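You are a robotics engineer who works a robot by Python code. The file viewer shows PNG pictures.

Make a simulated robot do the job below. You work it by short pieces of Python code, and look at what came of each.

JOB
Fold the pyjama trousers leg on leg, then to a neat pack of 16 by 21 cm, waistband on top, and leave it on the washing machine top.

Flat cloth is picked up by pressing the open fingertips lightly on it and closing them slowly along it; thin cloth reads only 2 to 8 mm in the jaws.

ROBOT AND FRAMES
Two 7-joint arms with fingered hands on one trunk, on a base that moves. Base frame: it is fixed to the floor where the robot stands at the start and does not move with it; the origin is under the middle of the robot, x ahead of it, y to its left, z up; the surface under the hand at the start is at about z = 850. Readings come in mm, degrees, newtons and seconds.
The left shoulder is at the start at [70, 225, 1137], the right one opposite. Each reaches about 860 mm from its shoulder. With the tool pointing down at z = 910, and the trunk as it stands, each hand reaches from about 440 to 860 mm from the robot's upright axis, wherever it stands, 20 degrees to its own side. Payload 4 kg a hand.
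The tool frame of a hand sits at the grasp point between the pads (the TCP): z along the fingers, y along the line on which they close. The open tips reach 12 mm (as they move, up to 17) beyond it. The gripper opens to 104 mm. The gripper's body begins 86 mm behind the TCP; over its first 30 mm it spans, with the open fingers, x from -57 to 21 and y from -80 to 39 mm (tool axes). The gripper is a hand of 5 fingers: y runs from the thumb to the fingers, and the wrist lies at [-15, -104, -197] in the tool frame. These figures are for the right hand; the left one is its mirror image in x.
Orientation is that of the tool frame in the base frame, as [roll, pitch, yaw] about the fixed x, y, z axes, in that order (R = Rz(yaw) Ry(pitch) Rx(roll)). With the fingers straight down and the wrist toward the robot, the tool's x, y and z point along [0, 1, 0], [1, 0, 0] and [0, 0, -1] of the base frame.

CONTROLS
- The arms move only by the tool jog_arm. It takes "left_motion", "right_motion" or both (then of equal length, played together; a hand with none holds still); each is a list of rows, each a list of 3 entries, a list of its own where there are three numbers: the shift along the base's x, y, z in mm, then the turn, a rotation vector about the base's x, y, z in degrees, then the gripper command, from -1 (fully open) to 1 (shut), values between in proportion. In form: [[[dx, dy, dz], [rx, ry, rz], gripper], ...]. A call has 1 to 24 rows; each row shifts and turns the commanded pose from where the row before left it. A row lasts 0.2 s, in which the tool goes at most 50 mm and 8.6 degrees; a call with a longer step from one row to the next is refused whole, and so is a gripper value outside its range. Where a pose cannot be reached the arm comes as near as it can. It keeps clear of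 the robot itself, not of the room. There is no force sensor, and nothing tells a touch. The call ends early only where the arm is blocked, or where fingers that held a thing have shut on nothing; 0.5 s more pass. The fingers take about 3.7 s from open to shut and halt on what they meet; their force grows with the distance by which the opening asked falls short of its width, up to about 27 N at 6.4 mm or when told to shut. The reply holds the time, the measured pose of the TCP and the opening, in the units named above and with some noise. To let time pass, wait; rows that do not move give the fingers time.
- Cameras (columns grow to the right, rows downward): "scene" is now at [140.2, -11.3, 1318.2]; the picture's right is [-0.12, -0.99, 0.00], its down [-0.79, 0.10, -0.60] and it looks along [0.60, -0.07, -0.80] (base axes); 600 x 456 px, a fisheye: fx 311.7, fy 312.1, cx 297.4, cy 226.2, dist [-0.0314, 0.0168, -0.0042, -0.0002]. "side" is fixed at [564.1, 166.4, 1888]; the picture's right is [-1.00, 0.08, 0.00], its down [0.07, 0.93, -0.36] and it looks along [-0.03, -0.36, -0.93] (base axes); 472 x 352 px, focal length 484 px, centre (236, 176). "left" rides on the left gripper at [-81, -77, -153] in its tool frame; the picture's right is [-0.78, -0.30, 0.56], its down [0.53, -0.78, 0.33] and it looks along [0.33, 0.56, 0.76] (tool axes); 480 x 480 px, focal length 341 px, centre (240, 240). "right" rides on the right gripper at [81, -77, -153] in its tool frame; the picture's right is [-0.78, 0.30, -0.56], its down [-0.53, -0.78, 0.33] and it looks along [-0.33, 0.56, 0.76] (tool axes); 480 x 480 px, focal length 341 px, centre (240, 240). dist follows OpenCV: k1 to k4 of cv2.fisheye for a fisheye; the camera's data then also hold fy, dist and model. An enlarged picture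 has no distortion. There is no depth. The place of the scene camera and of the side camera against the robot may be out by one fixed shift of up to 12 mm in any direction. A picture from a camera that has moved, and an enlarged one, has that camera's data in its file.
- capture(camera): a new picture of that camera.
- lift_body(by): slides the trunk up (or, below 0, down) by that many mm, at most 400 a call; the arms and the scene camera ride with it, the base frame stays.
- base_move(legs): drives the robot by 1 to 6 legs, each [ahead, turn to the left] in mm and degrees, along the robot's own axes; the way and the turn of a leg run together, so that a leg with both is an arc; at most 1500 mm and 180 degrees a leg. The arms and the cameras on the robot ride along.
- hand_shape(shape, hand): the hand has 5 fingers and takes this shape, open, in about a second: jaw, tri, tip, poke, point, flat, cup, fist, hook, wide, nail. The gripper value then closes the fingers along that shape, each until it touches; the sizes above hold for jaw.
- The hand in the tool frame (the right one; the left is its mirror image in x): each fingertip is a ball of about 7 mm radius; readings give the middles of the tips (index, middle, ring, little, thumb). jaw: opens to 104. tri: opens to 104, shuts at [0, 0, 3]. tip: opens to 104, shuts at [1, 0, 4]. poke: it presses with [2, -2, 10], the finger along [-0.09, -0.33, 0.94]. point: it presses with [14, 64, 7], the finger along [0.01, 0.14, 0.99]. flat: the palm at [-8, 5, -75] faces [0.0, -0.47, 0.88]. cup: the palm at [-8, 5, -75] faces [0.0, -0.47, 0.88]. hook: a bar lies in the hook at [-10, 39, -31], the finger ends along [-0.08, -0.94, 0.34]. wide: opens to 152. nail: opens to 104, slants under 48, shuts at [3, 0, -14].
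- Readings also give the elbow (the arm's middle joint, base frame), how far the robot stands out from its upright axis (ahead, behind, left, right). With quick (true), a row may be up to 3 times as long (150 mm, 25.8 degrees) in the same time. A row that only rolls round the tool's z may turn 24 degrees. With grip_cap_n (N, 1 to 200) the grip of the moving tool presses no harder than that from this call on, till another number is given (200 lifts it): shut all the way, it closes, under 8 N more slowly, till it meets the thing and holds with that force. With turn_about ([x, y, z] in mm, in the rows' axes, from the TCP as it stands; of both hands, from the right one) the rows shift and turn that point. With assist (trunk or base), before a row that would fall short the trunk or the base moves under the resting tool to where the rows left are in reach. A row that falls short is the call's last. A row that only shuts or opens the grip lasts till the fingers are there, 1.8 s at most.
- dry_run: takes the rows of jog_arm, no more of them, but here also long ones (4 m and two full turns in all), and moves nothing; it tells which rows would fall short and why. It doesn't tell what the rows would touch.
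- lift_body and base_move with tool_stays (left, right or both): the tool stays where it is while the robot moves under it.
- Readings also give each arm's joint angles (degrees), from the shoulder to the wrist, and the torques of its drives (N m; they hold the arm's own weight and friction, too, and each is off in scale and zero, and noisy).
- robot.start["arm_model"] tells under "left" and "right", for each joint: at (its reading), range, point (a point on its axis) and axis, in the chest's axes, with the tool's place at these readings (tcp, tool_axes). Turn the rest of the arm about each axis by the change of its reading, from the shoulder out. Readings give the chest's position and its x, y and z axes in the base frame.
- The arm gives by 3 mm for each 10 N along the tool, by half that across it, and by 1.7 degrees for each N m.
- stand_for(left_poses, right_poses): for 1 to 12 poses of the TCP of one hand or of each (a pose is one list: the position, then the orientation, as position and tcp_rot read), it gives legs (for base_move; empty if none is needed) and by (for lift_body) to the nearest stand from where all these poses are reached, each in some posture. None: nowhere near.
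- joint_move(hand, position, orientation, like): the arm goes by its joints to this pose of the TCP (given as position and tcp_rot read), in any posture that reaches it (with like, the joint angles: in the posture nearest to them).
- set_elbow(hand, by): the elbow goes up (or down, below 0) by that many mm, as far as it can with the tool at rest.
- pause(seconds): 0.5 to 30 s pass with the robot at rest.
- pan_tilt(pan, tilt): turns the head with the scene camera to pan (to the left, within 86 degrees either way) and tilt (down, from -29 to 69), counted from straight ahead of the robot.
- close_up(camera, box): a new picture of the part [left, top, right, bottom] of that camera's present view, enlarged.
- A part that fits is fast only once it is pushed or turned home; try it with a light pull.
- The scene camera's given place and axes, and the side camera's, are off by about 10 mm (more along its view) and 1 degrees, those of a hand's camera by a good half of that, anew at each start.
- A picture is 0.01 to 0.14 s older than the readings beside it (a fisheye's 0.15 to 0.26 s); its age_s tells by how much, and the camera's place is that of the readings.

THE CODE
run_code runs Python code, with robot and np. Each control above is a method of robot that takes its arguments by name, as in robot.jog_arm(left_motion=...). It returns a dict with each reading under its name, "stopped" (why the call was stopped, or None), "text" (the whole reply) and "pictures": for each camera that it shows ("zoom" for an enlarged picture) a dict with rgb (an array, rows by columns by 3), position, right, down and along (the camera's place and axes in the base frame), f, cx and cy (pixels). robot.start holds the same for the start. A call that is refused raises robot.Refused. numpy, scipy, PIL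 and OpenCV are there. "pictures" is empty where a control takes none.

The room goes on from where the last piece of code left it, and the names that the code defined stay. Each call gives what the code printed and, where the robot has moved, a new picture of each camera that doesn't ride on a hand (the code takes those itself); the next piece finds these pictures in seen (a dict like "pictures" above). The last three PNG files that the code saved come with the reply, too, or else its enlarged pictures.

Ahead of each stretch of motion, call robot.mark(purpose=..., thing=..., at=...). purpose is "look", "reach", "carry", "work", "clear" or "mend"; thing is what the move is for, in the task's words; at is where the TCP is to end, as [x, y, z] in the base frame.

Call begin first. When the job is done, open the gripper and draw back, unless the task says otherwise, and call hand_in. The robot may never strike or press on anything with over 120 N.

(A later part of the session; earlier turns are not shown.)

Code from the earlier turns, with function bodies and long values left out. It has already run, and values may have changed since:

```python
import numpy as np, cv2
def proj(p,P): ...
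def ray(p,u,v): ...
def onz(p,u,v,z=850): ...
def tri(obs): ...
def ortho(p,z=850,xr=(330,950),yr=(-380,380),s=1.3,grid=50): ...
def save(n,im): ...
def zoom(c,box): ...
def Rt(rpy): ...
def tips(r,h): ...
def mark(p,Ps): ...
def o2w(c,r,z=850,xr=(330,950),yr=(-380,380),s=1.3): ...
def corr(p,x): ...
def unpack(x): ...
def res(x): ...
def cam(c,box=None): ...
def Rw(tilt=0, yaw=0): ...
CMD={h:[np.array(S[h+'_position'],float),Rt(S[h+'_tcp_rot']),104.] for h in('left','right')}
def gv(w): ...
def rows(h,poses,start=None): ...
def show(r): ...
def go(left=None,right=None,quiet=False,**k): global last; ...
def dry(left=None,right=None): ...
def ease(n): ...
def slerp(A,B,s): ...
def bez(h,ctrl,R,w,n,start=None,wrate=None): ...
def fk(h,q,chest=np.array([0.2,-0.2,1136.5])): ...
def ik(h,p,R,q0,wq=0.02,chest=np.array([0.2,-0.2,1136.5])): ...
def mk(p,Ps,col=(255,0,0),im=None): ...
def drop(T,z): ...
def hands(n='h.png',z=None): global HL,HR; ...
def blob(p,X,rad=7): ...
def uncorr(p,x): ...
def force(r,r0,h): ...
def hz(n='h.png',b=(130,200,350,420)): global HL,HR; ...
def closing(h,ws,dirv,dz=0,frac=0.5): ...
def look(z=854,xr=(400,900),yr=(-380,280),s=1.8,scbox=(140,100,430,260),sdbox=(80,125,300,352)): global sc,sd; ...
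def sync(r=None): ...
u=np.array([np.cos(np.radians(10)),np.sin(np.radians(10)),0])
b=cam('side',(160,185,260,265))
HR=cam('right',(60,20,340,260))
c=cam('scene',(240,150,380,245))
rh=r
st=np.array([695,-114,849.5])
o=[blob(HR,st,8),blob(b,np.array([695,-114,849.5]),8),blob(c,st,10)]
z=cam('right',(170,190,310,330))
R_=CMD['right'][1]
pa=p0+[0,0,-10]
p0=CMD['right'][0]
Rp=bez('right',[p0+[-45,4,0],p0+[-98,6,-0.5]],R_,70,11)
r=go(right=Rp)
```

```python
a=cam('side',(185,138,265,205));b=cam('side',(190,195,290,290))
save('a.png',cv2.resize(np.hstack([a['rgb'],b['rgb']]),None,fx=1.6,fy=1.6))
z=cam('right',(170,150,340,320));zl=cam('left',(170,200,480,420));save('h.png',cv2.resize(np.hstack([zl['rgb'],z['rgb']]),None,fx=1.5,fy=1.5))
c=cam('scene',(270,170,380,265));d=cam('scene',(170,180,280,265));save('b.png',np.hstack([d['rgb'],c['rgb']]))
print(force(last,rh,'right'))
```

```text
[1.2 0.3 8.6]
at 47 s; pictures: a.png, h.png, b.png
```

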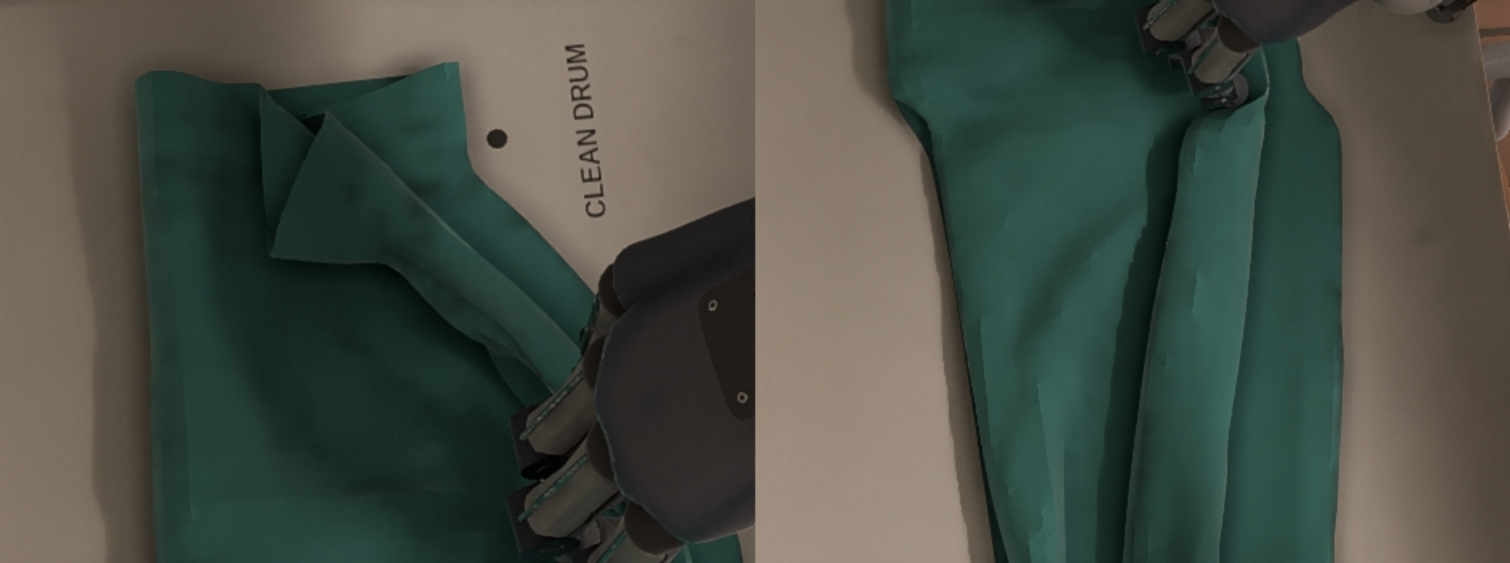

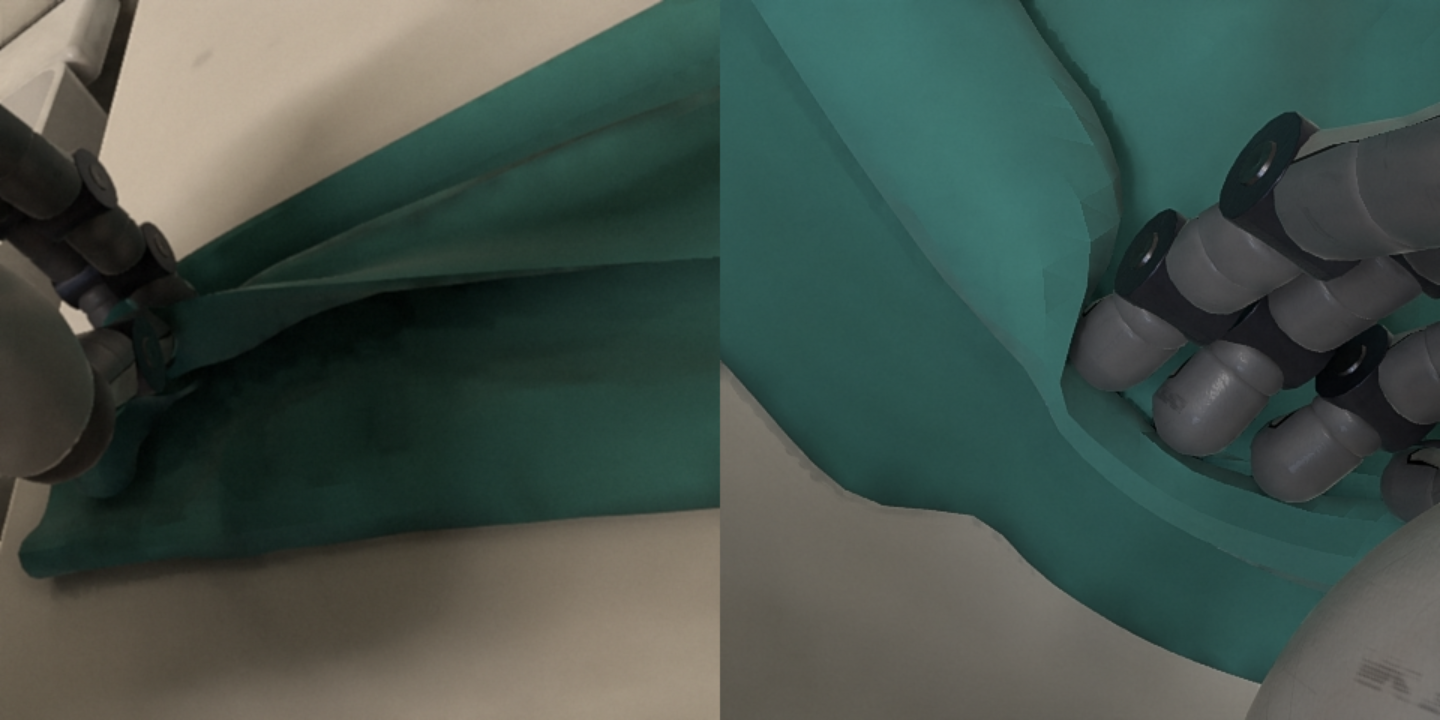

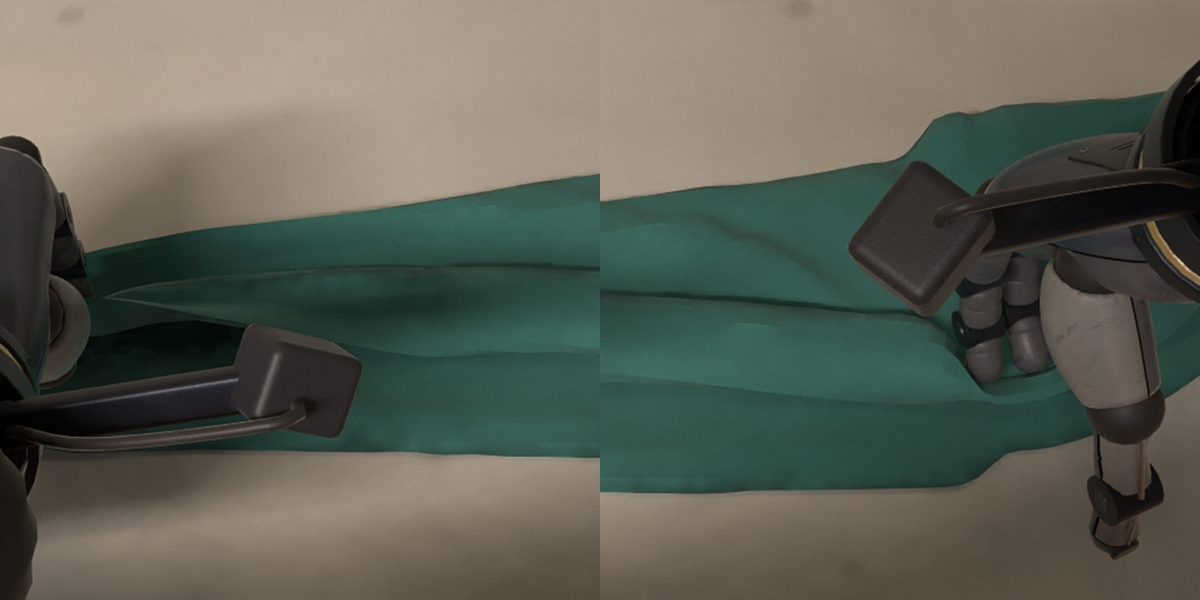

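```python
def fp(h,F,R,w):
    # pose that puts the middle of index and middle fingertips at F
    xm=2.5 if h=='left' else -2.5
    return (np.array(F,float)-R@np.array([xm,w/2+7,4.]),R,w)
def Fof(h,pose=None):
    p,R,w=pose or CMD[h];xm=2.5 if h=='left' else -2.5
    return p+R@np.array([xm,w/2+7,4.])
def curve(pts,n,e=True):
    Pn=[np.array(c,float) for c in pts];out=[]
    for s in (ease(n) if e else np.arange(1,n+1)/n):
        Q=Pn
        while len(Q)>1: Q=[a+(b-a)*s for a,b in zip(Q[:-1],Q[1:])]
        out.append(Q[0])
    return out
FL=Fof('left');FR=Fof('right');print(FL,FR)
Lp=[]
for i in range(8):
    s=(i+1)/8;Lp.append(fp('left',FL+np.array([4,0,-5])*s,Rw(25-33*s,10-8*s),min(40,5.5*(i+1))))
F1=Fof('left',Lp[-1])
Lp+=[fp('left',F,Rw(-8,2),40) for F in curve([F1,F1+[-25,0,-3],F1+[-55,0,-9],F1+[-72,0,-3]],10)]
R_=CMD['right'][1]
Rp=[fp('right',F,R_,70) for F in curve([FR,FR+[3,0,6],FR+[2,0,10]],5)]
F1=Fof('right',Rp[-1])
Rp+=[fp('right',F,Rw(-10,10),70) for F in curve([F1,F1+[-20,0,0],F1+[-38,0,-6],F1+[-52,0,-5]],13)]
dry(left=Lp,right=Rp)
```

```text
[529.5 164.9 880.3] [ 480.5 -157.1  864.3]
every row is in reach
left fingertips at the last pose, as now bent (base frame): [[441.0, 157.0, 875.0], [444.0, 173.0, 875.0], [436.0, 189.0, 879.0], [439.0, 205.0, 892.0], [436.0, 166.0, 881.0]]
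right fingertips at the last pose, as now bent (base frame): [[429.0, -148.0, 869.0], [431.0, -165.0, 869.0], [435.0, -182.0, 873.0], [439.0, -195.0, 885.0], [347.0, -169.0, 885.0]]
at 47 s; pictures: scene, side
```

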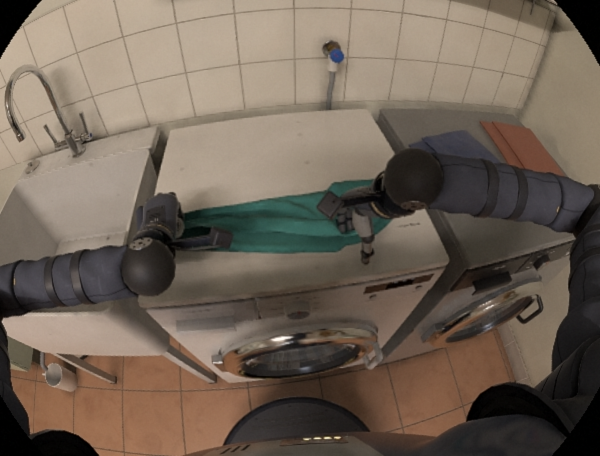

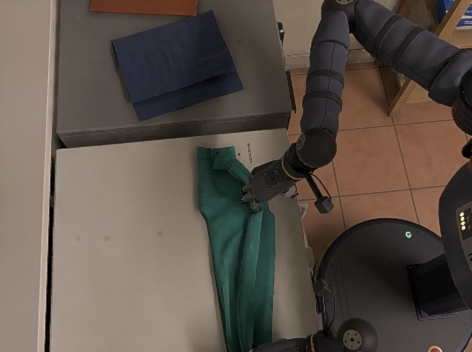

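```python
robot.mark(purpose='mend',thing='pyjama trousers: unroll the doubled edge of the top leg',at=list(map(float,Lp[-1][0])))
Rp=[fp('right',F,R_,70) for F in curve([FR,FR+[3,0,6],FR+[3,0,10]],8)]
r=go(left=Lp[:8],right=Rp)
hands();look(z=858,xr=(380,700),s=2.0)
```

```text
t 49.1 stopped None
left [506.7, 160.9, 883.2] [-171.7, 0.2, 92.1] w 38.8 cmd [507.4 161.4 883.1] 
  tips [[-6.2, 27.1, 3.8], [11.2, 26.4, 3.9], [28.5, 27.2, -0.4], [42.2, 28.6, -11.3], [0.7, -28.5, 2.6]] 
  tq [15.2, 2.63, 7.27, 1.24, -0.77, -0.01, 0.1] q [74.6, 47.6, -80.7, 117.3, 52.7, -83.2, 71.8]
right [442.5, -161.9, 885.0] [-170.0, 0.0, 100.0] w 70.1 cmd [ 443.1 -161.7  885.5] 
  tips [[5.6, 41.7, 3.8], [-11.5, 42.2, 3.9], [-27.7, 42.0, -0.1], [-42.2, 42.1, -12.3], [-0.3, -42.8, 2.9]] 
  tq [12.01, 0.27, 7.72, 1.75, -0.43, 0.23, 0.08] q [77.9, 54.4, -85.6, 128.9, 56.4, -78.8, 66.7]
at 49 s; pictures: scene, side, h.png, o1.png, o2.png
```

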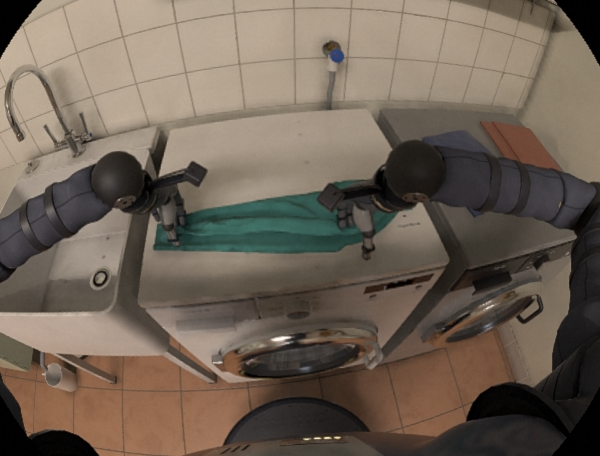

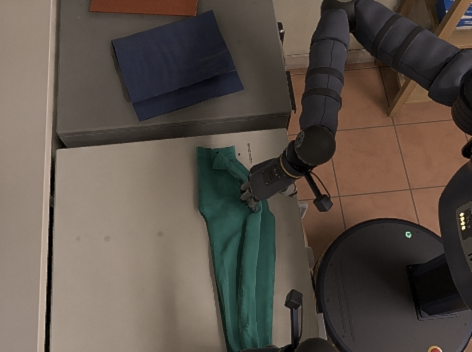

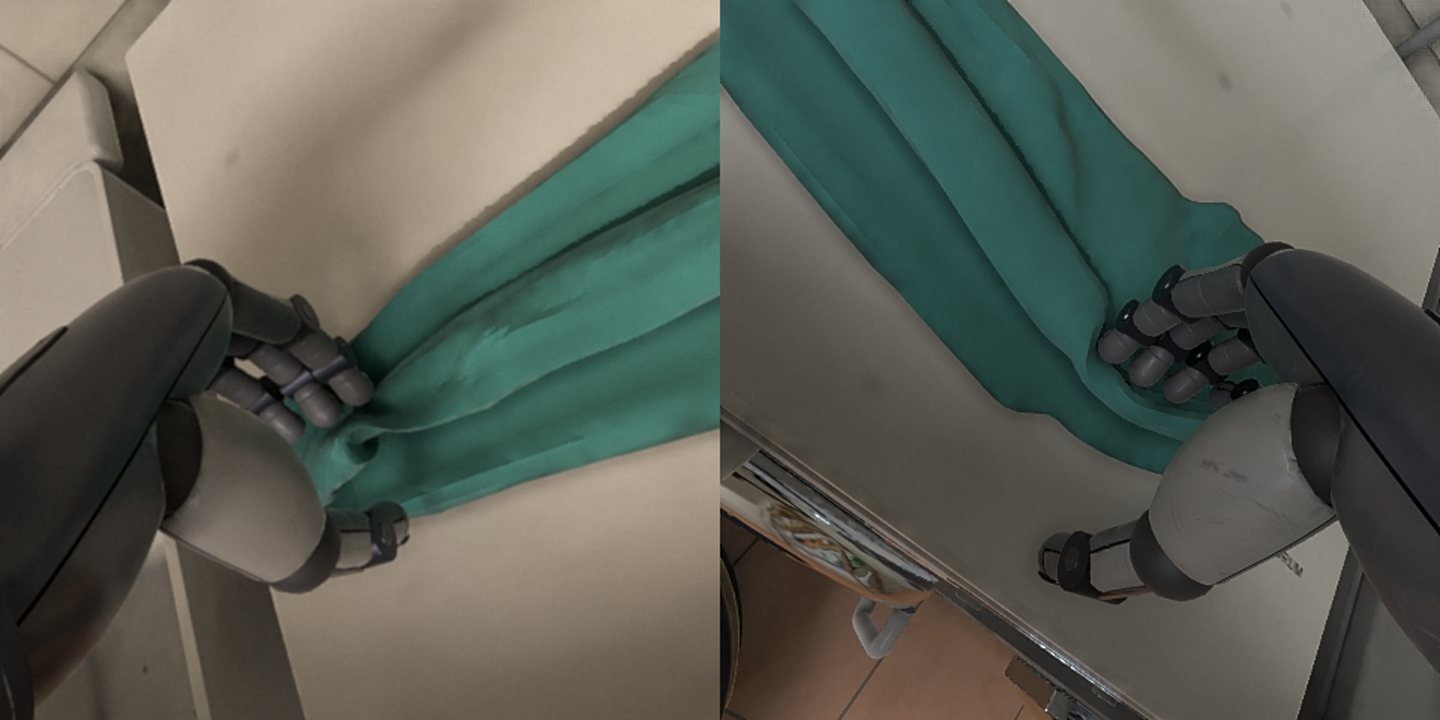

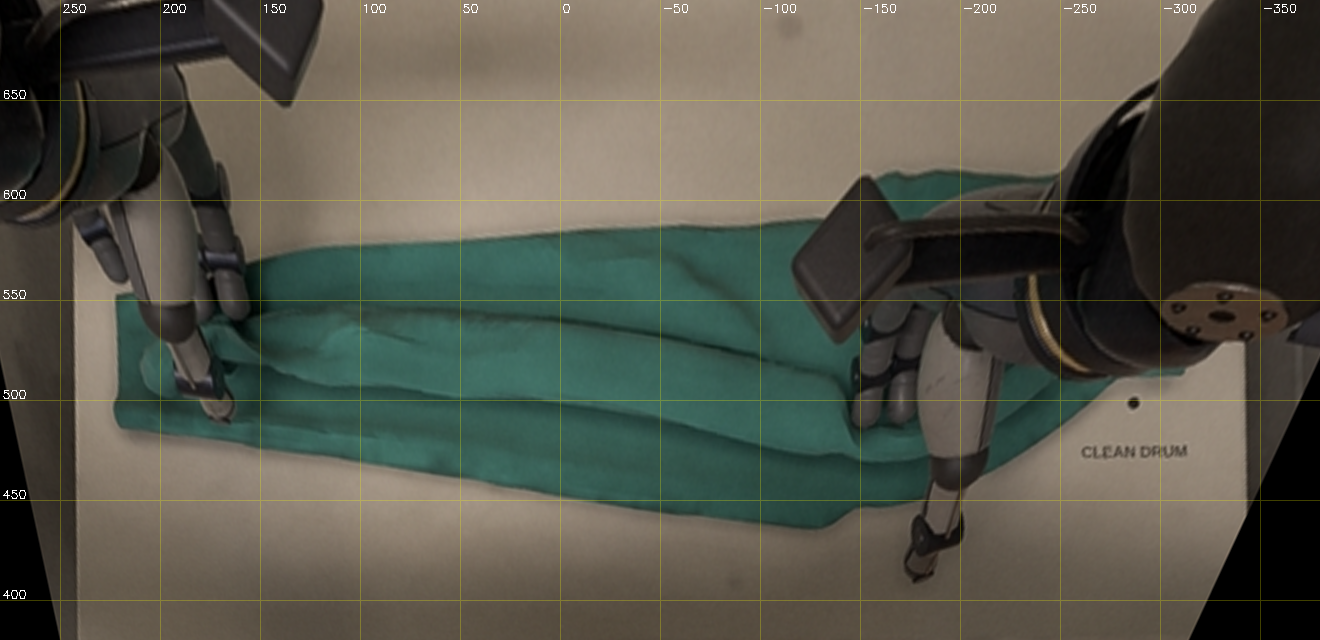

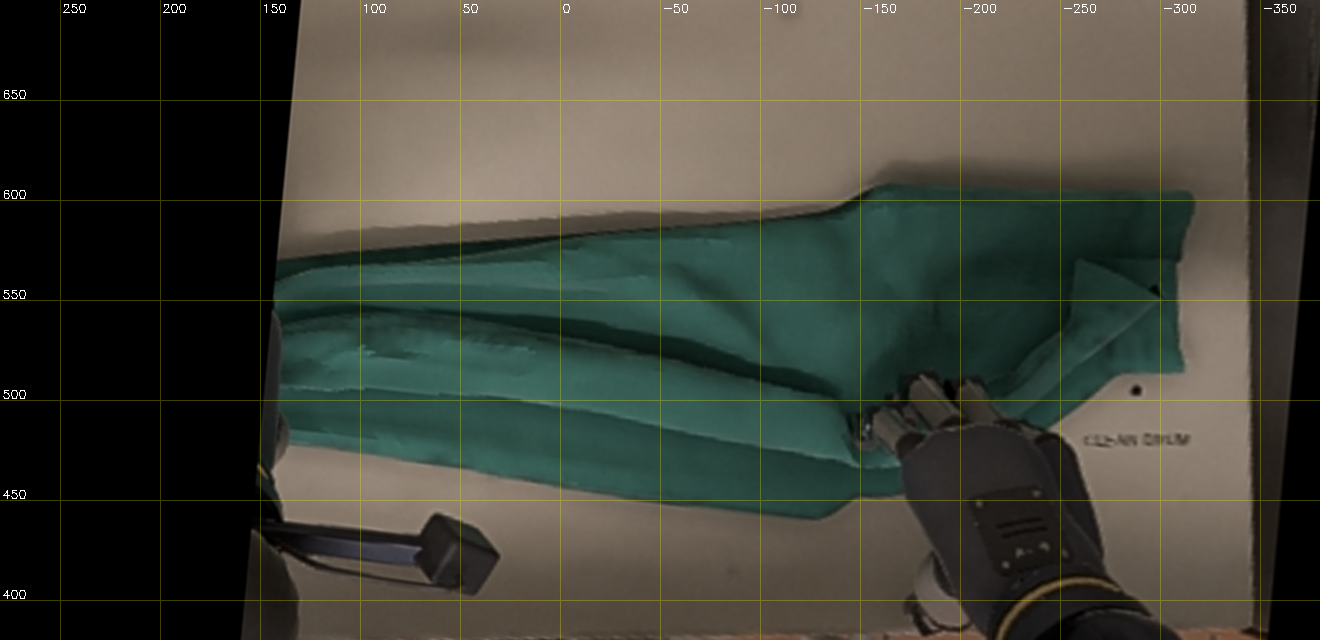

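```python
z=cam('right',(190,170,330,310));zl=cam('left',(170,220,310,360));save('h.png',cv2.resize(np.hstack([zl['rgb'],z['rgb']]),None,fx=1.5,fy=1.5))
c=cam('scene',(305,195,375,260));d=cam('scene',(148,200,218,260));save('b.png',np.hstack([d['rgb'],c['rgb']]))
```

```text
at 49 s; pictures: h.png, b.png
```

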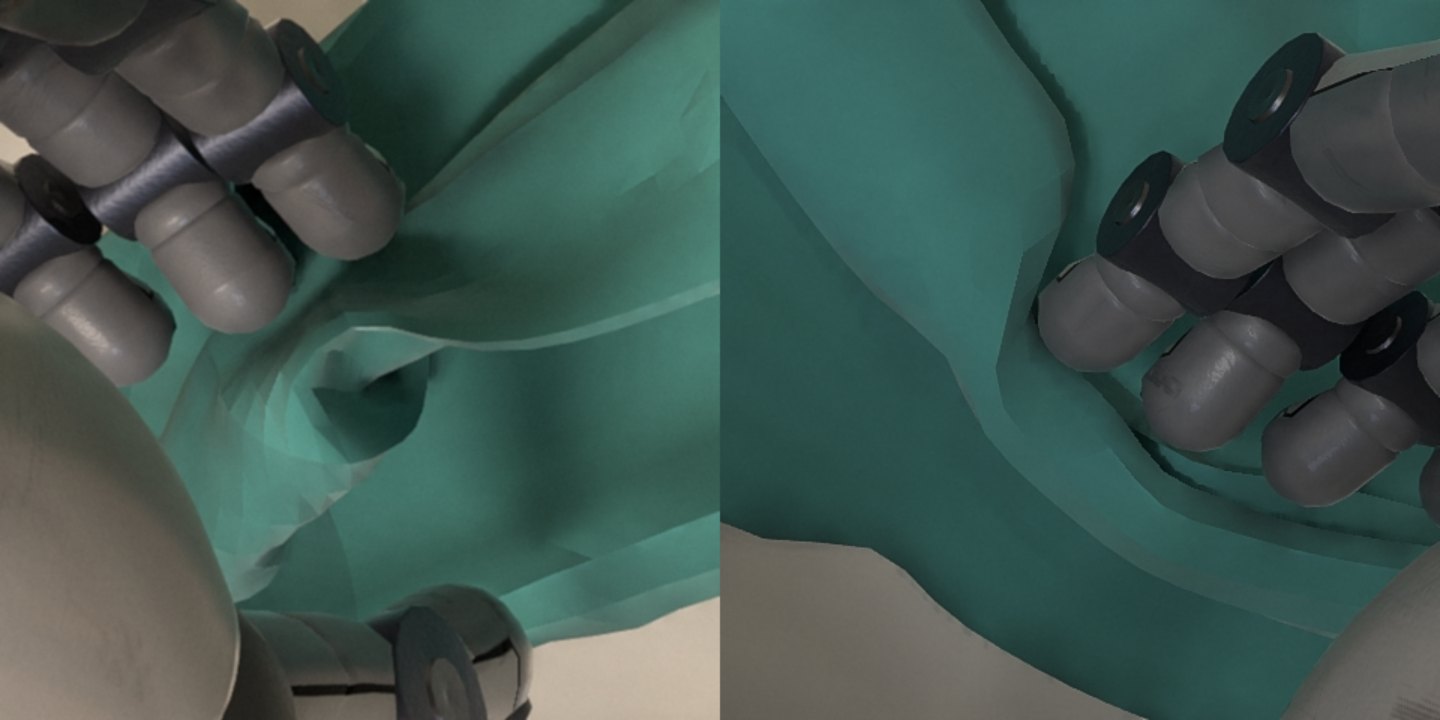

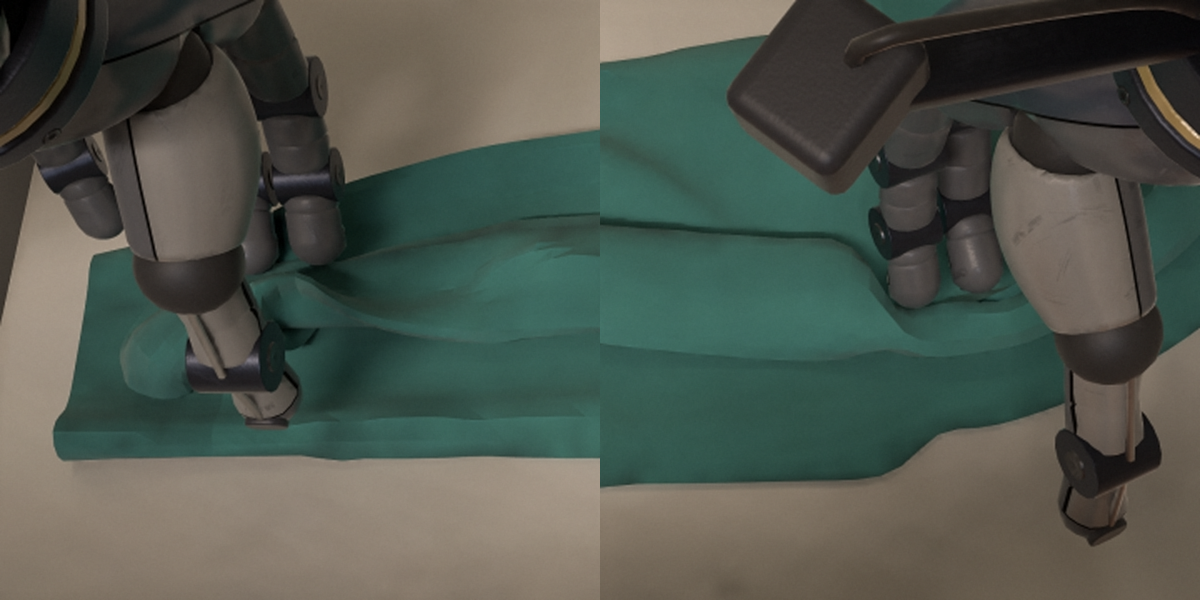

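```python
F1=Fof('right')
Rp=[fp('right',F,Rw(-10,10),70) for F in curve([F1,F1+[-18,0,-2],F1+[-36,0,-7],F1+[-54,0,-6]],12)]
Lp=bez('left',[CMD['left'][0]+[4,0,35],(530,215,935)],Rw(0,0),50,12)
dry(left=Lp,right=Rp)
r=go(left=Lp,right=Rp)
hands();look(z=858,xr=(380,700),s=2.0)
```

```text
every row is in reach
left fingertips at the last pose, as now bent (base frame): [[556.0, 209.0, 932.0], [556.0, 226.0, 932.0], [556.0, 243.0, 936.0], [558.0, 258.0, 948.0], [501.0, 215.0, 932.0]]
right fingertips at the last pose, as now bent (base frame): [[427.0, -149.0, 868.0], [430.0, -165.0, 868.0], [434.0, -182.0, 872.0], [438.0, -195.0, 884.0], [346.0, -169.0, 884.0]]
t 51.9 stopped None
left [528.9, 214.8, 935.9] [179.8, 0.2, 90.2] w 49.3 cmd [530. 215. 935.] 
  tips [[-5.8, 31.7, 4.1], [10.8, 32.6, 3.7], [28.9, 32.1, 0.1], [43.0, 35.1, -12.0], [-0.4, -33.0, 2.7]] 
  tq [13.93, 3.12, 7.24, 0.29, -0.76, 0.2, 0.07] q [78.0, 57.6, -77.5, 120.3, 52.6, -77.7, 64.2]
right [387.7, -161.6, 879.1] [-170.0, 0.0, 100.0] w 70.1 cmd [ 389.1 -161.7  879.5] 
  tips [[5.6, 41.7, 3.8], [-11.5, 42.2, 3.9], [-27.7, 42.0, -0.1], [-42.2, 42.1, -12.3], [-0.3, -42.8, 2.9]] 
  tq [10.63, 1.2, 7.12, 1.86, -0.41, 0.16, 0.05] q [75.2, 57.4, -86.2, 139.4, 52.4, -82.1, 73.4]
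at 52 s; pictures: scene, side, h.png, o1.png, o2.png
```

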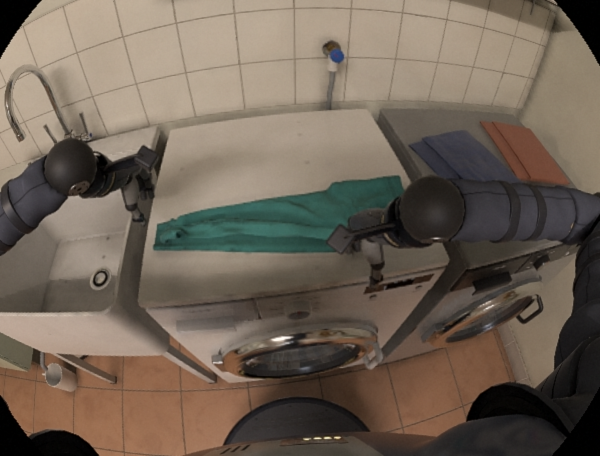

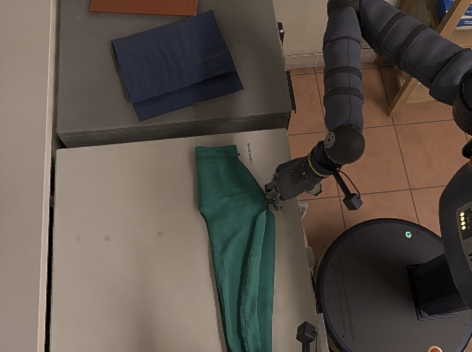

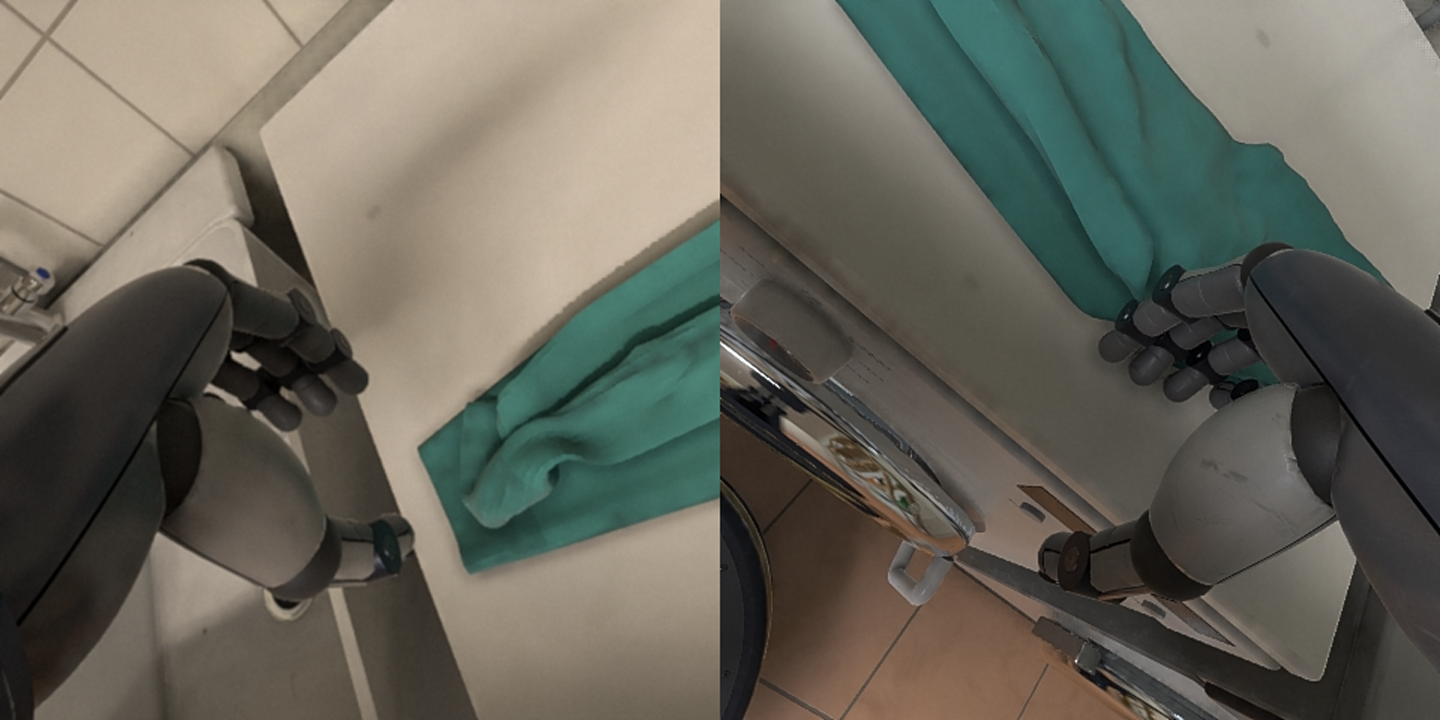

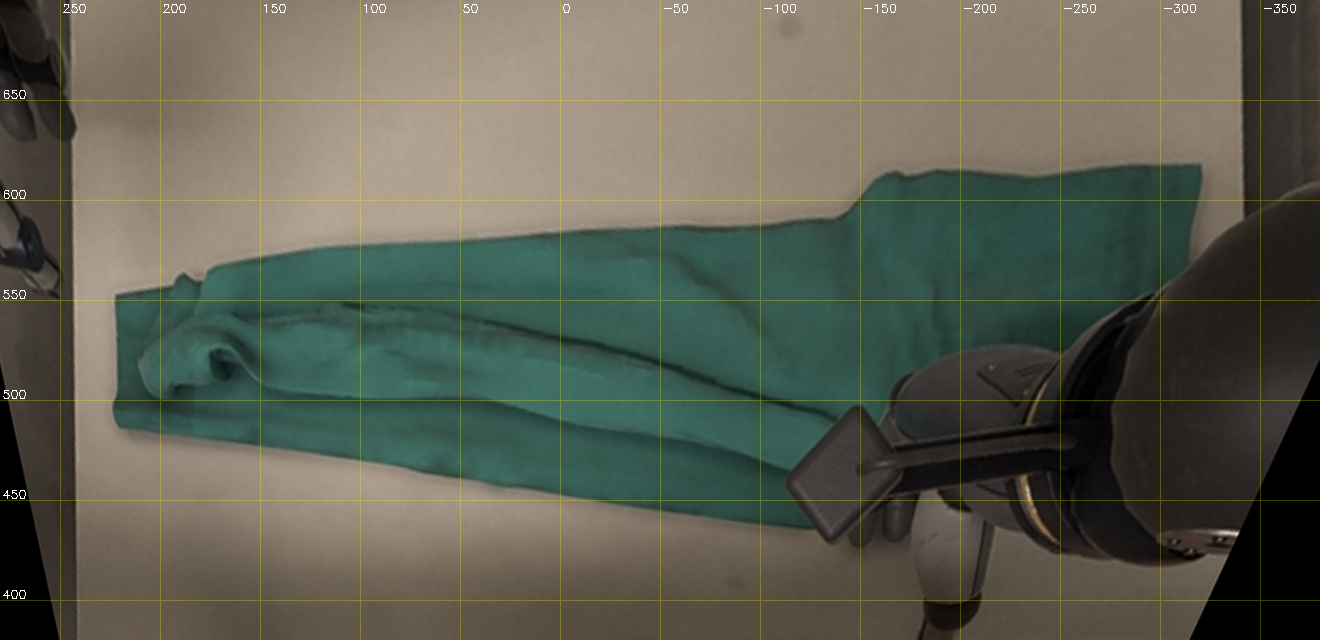

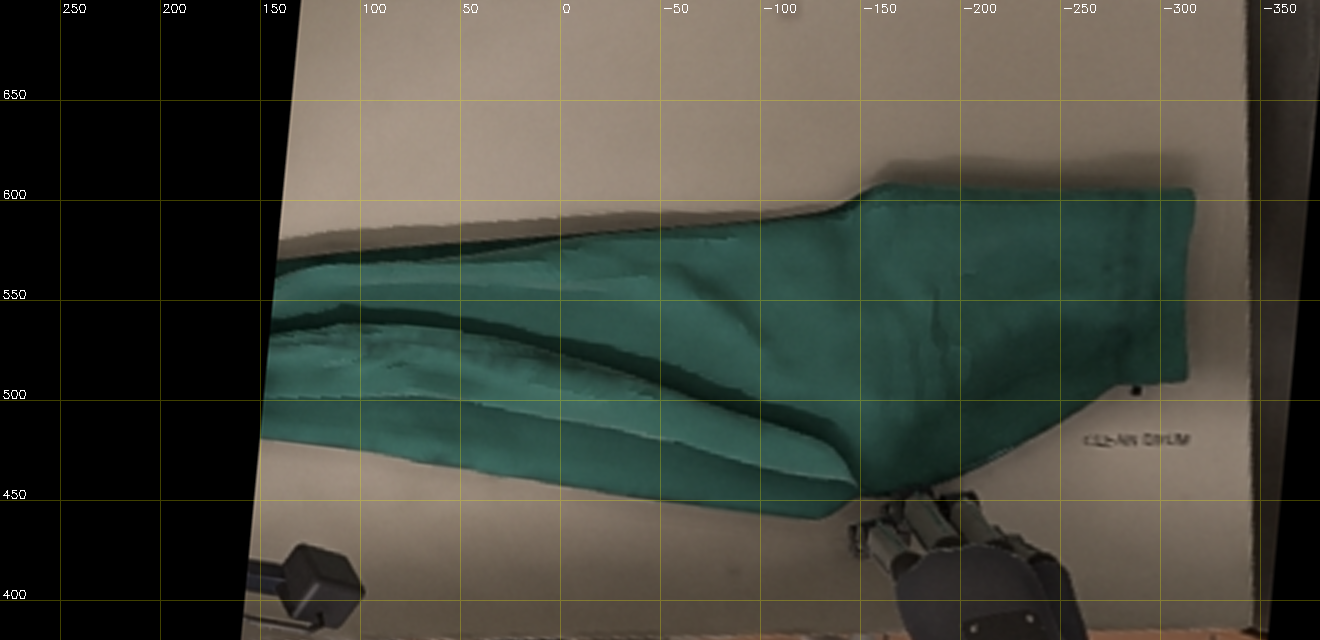

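```python
zl=cam('left',(265,225,415,375));save('h.png',cv2.resize(zl['rgb'],None,fx=2,fy=2))
d=cam('scene',(148,205,212,258));save('b.png',cv2.resize(d['rgb'],None,fx=1.6,fy=1.6))
a=cam('side',(205,195,285,275));b=cam('side',(205,270,285,352))
save('a.png',cv2.resize(np.hstack([a['rgb'],b['rgb']]),None,fx=1.6,fy=1.6))
```

```text
at 52 s; pictures: h.png, b.png, a.png
```

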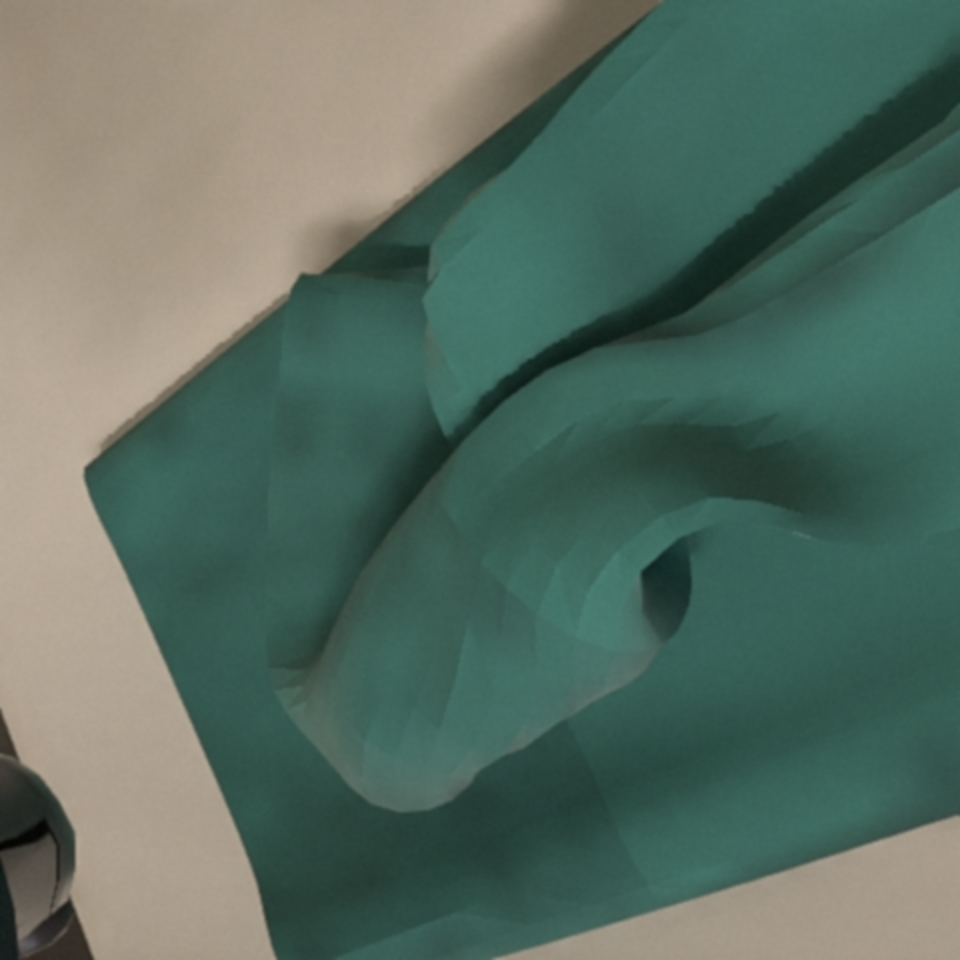

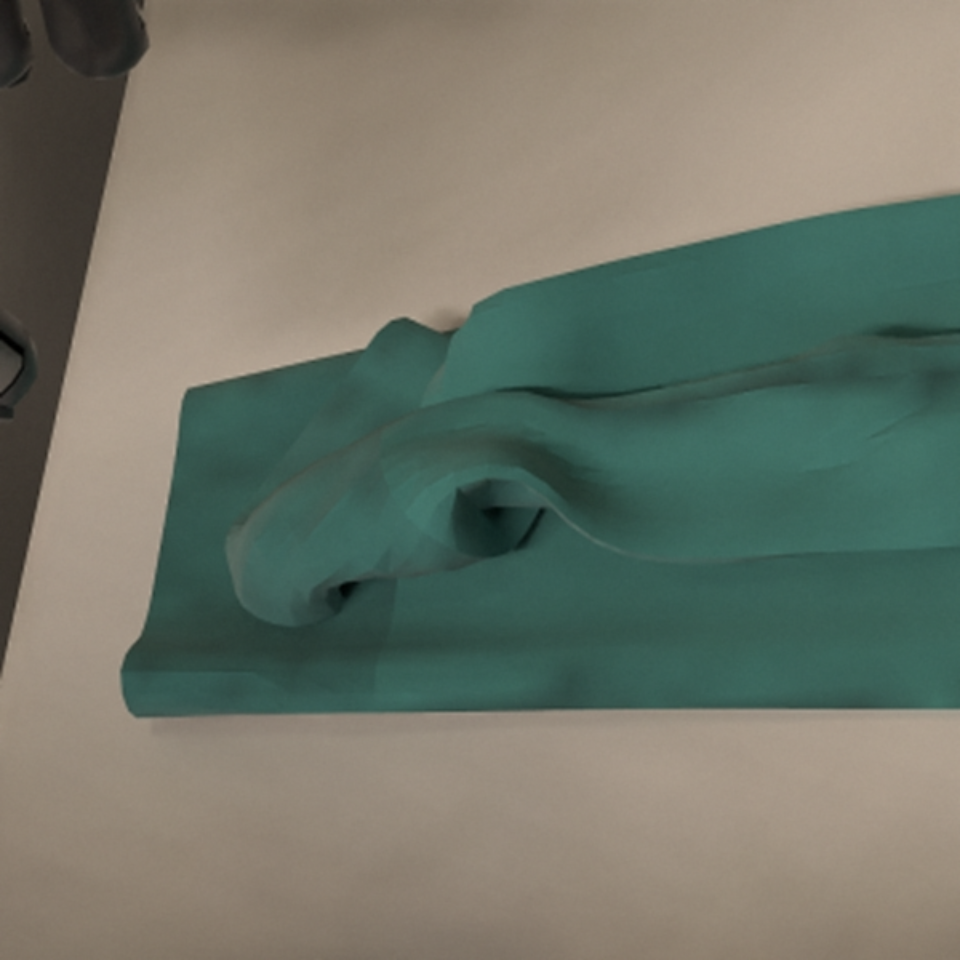

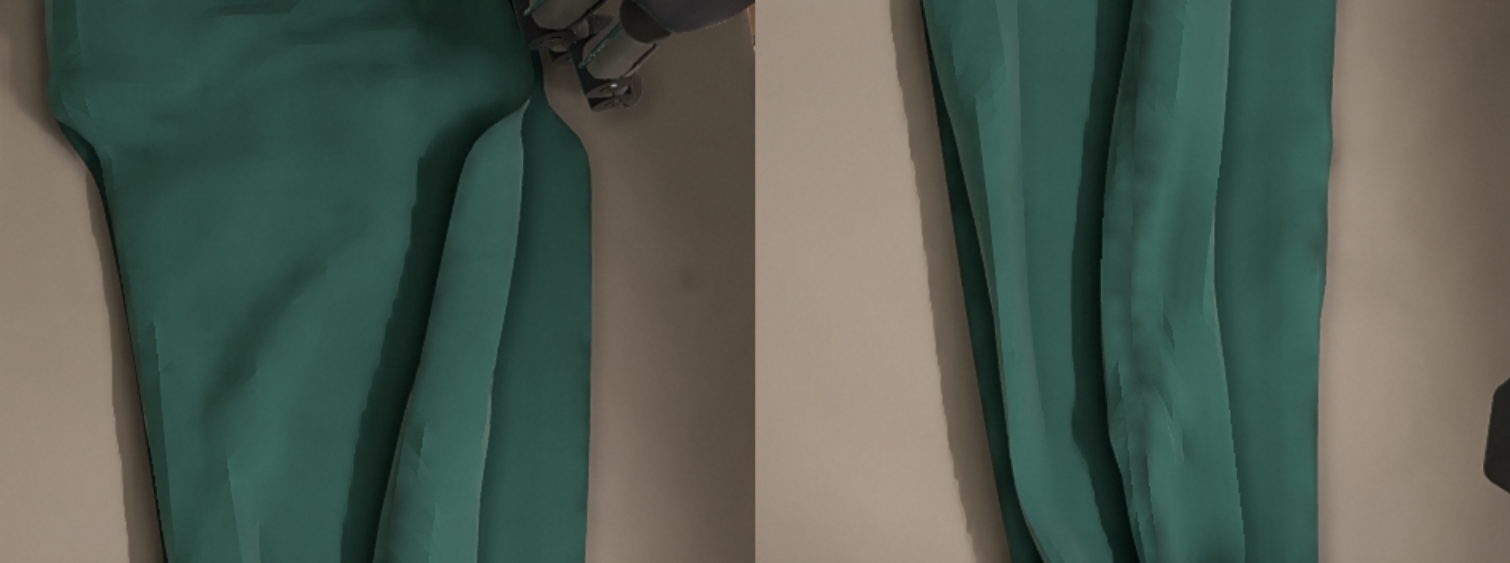

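```python
robot.mark(purpose='mend',thing='pyjama trousers: turn over the doubled edge along the top leg',at=[400,5,879])
F1=Fof('right');Fs=np.array([539,4,866.5])
Fs_=curve([F1,F1+[10,20,50],Fs+[0,-10,55],Fs+[0,0,9]],11)
Rp=[fp('right',F,Rw(-10,10-10*s),70) for F,s in zip(Fs_,ease(11))]
dry(right=Rp)
r=go(right=Rp);print(tips(r,'right'))
hands(z=861)
```

```text
every row is in reach
right fingertips at the last pose, as now bent (base frame): [[538.0, 13.0, 876.0], [538.0, -4.0, 876.0], [539.0, -21.0, 879.0], [541.0, -35.0, 891.0], [454.0, 7.0, 891.0]]
t 54.5 stopped None
left [529.3, 215.1, 935.5] [179.8, 0.2, 90.2] w 49.3 cmd [530. 215. 935.] 
  tips [[-5.8, 31.7, 4.1], [10.8, 32.6, 3.7], [28.9, 32.1, 0.1], [43.0, 35.1, -12.0], [-0.4, -33.0, 2.7]] 
  tq [13.85, 3.41, 7.32, 0.37, -0.82, 0.13, 0.1] q [78.4, 57.6, -78.0, 120.2, 52.7, -77.4, 64.3]
right [497.4, 7.0, 886.0] [-170.1, 0.2, 90.1] w 70.1 cmd [498.3   6.5 886.7] 
  tips [[5.6, 41.7, 3.8], [-11.5, 42.2, 3.9], [-27.7, 42.0, -0.1], [-42.2, 42.1, -12.3], [-0.3, -42.8, 2.9]] 
  tq [16.01, -0.68, 8.18, 2.14, -0.54, 0.09, 0.1] q [80.4, 19.2, -87.2, 105.1, 54.2, -89.8, 84.9]
[[537.8  12.6 875.1]
 [538.3  -4.5 874.9]
 [538.8 -20.7 879. ]
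 [541.1 -35.1 891. ]
 [454.7   6.6 890.5]]
at 55 s; pictures: scene, side, h.png
```

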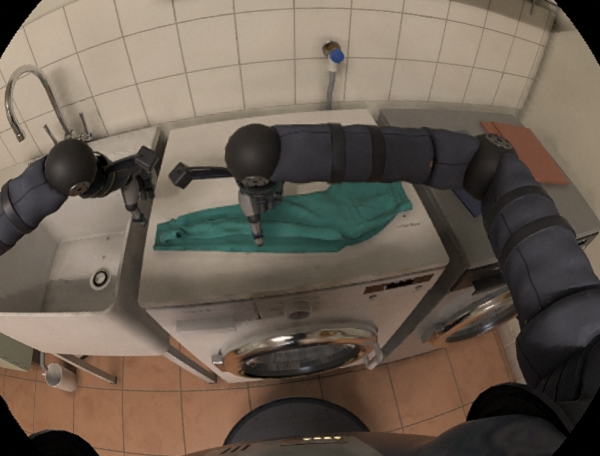

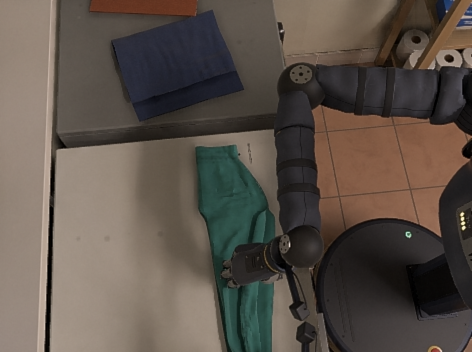

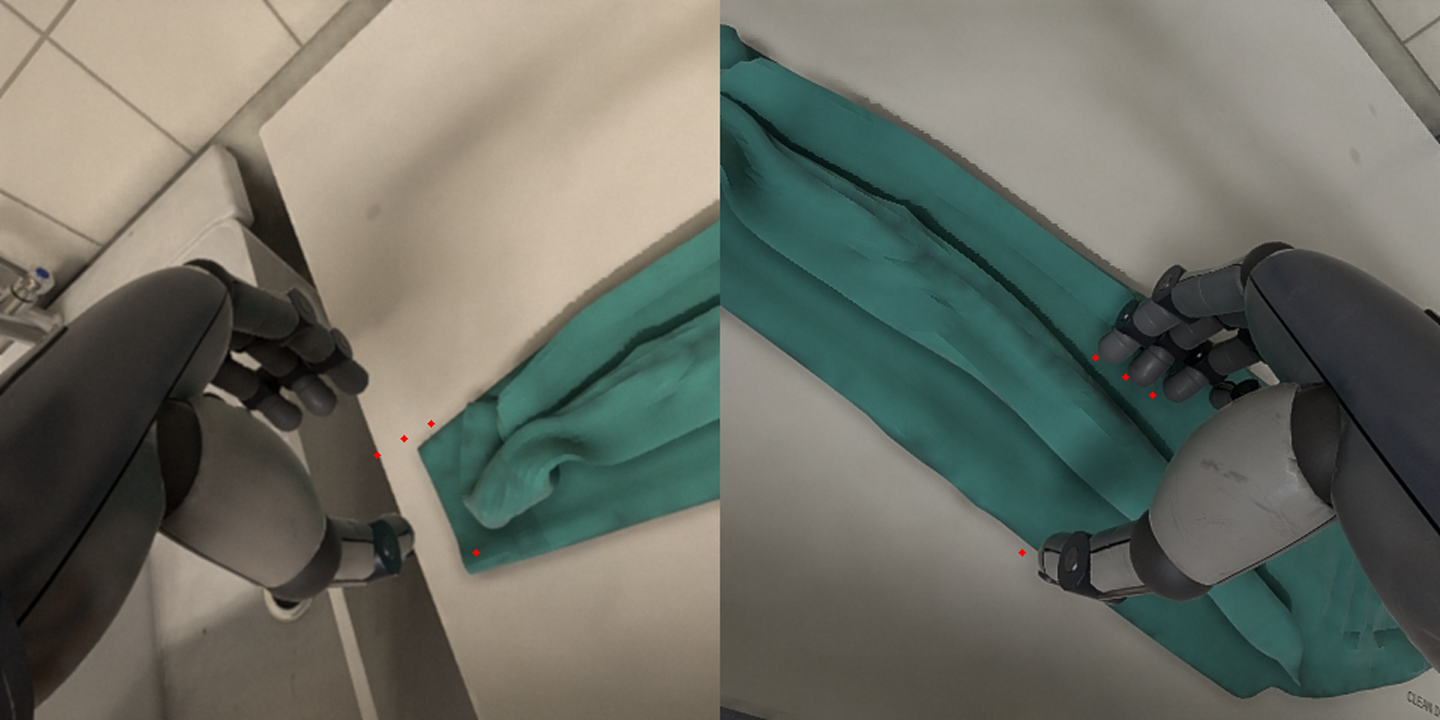

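```python
F1=Fof('right');R_=CMD['right'][1]
Fs_=curve([F1,F1+[1,0,-9],F1+[-3,0,-8.5]],3)
Fs_+=curve([Fs_[-1],Fs_[-1]+[-25,2,0],Fs_[-1]+[-50,5,3.5]],8)
r=go(right=[fp('right',F,R_,70) for F in Fs_]);print(tips(r,'right'))
hands();look(z=858,xr=(380,700),s=2.0)
```

```text
t 57.0 stopped None
left [529.2, 215.0, 935.6] [179.8, 0.2, 90.2] w 49.3 cmd [530. 215. 935.] 
  tips [[-5.8, 31.7, 4.1], [10.8, 32.6, 3.7], [28.9, 32.1, 0.1], [43.0, 35.1, -12.0], [-0.4, -33.0, 2.7]] 
  tq [14.03, 3.12, 7.18, 0.71, -0.82, 0.08, 0.13] q [78.3, 57.6, -78.0, 120.2, 52.7, -77.4, 64.3]
right [443.9, 11.9, 881.9] [-170.2, 0.2, 90.1] w 70.1 cmd [445.3  11.5 881.7] 
  tips [[5.6, 41.7, 3.8], [-11.5, 42.2, 3.9], [-27.7, 42.0, -0.1], [-42.2, 42.1, -12.3], [-0.3, -42.8, 2.9]] 
  tq [14.71, -1.65, 7.85, 1.83, -0.41, -0.08, 0.06] q [78.5, 18.9, -87.6, 114.5, 52.4, -95.3, 92.8]
[[484.3  17.5 871. ]
 [484.8   0.4 870.9]
 [485.4 -15.8 874.9]
 [487.6 -30.2 887. ]
 [401.2  11.5 886.3]]
at 57 s; pictures: scene, side, h.png, o1.png, o2.png
```

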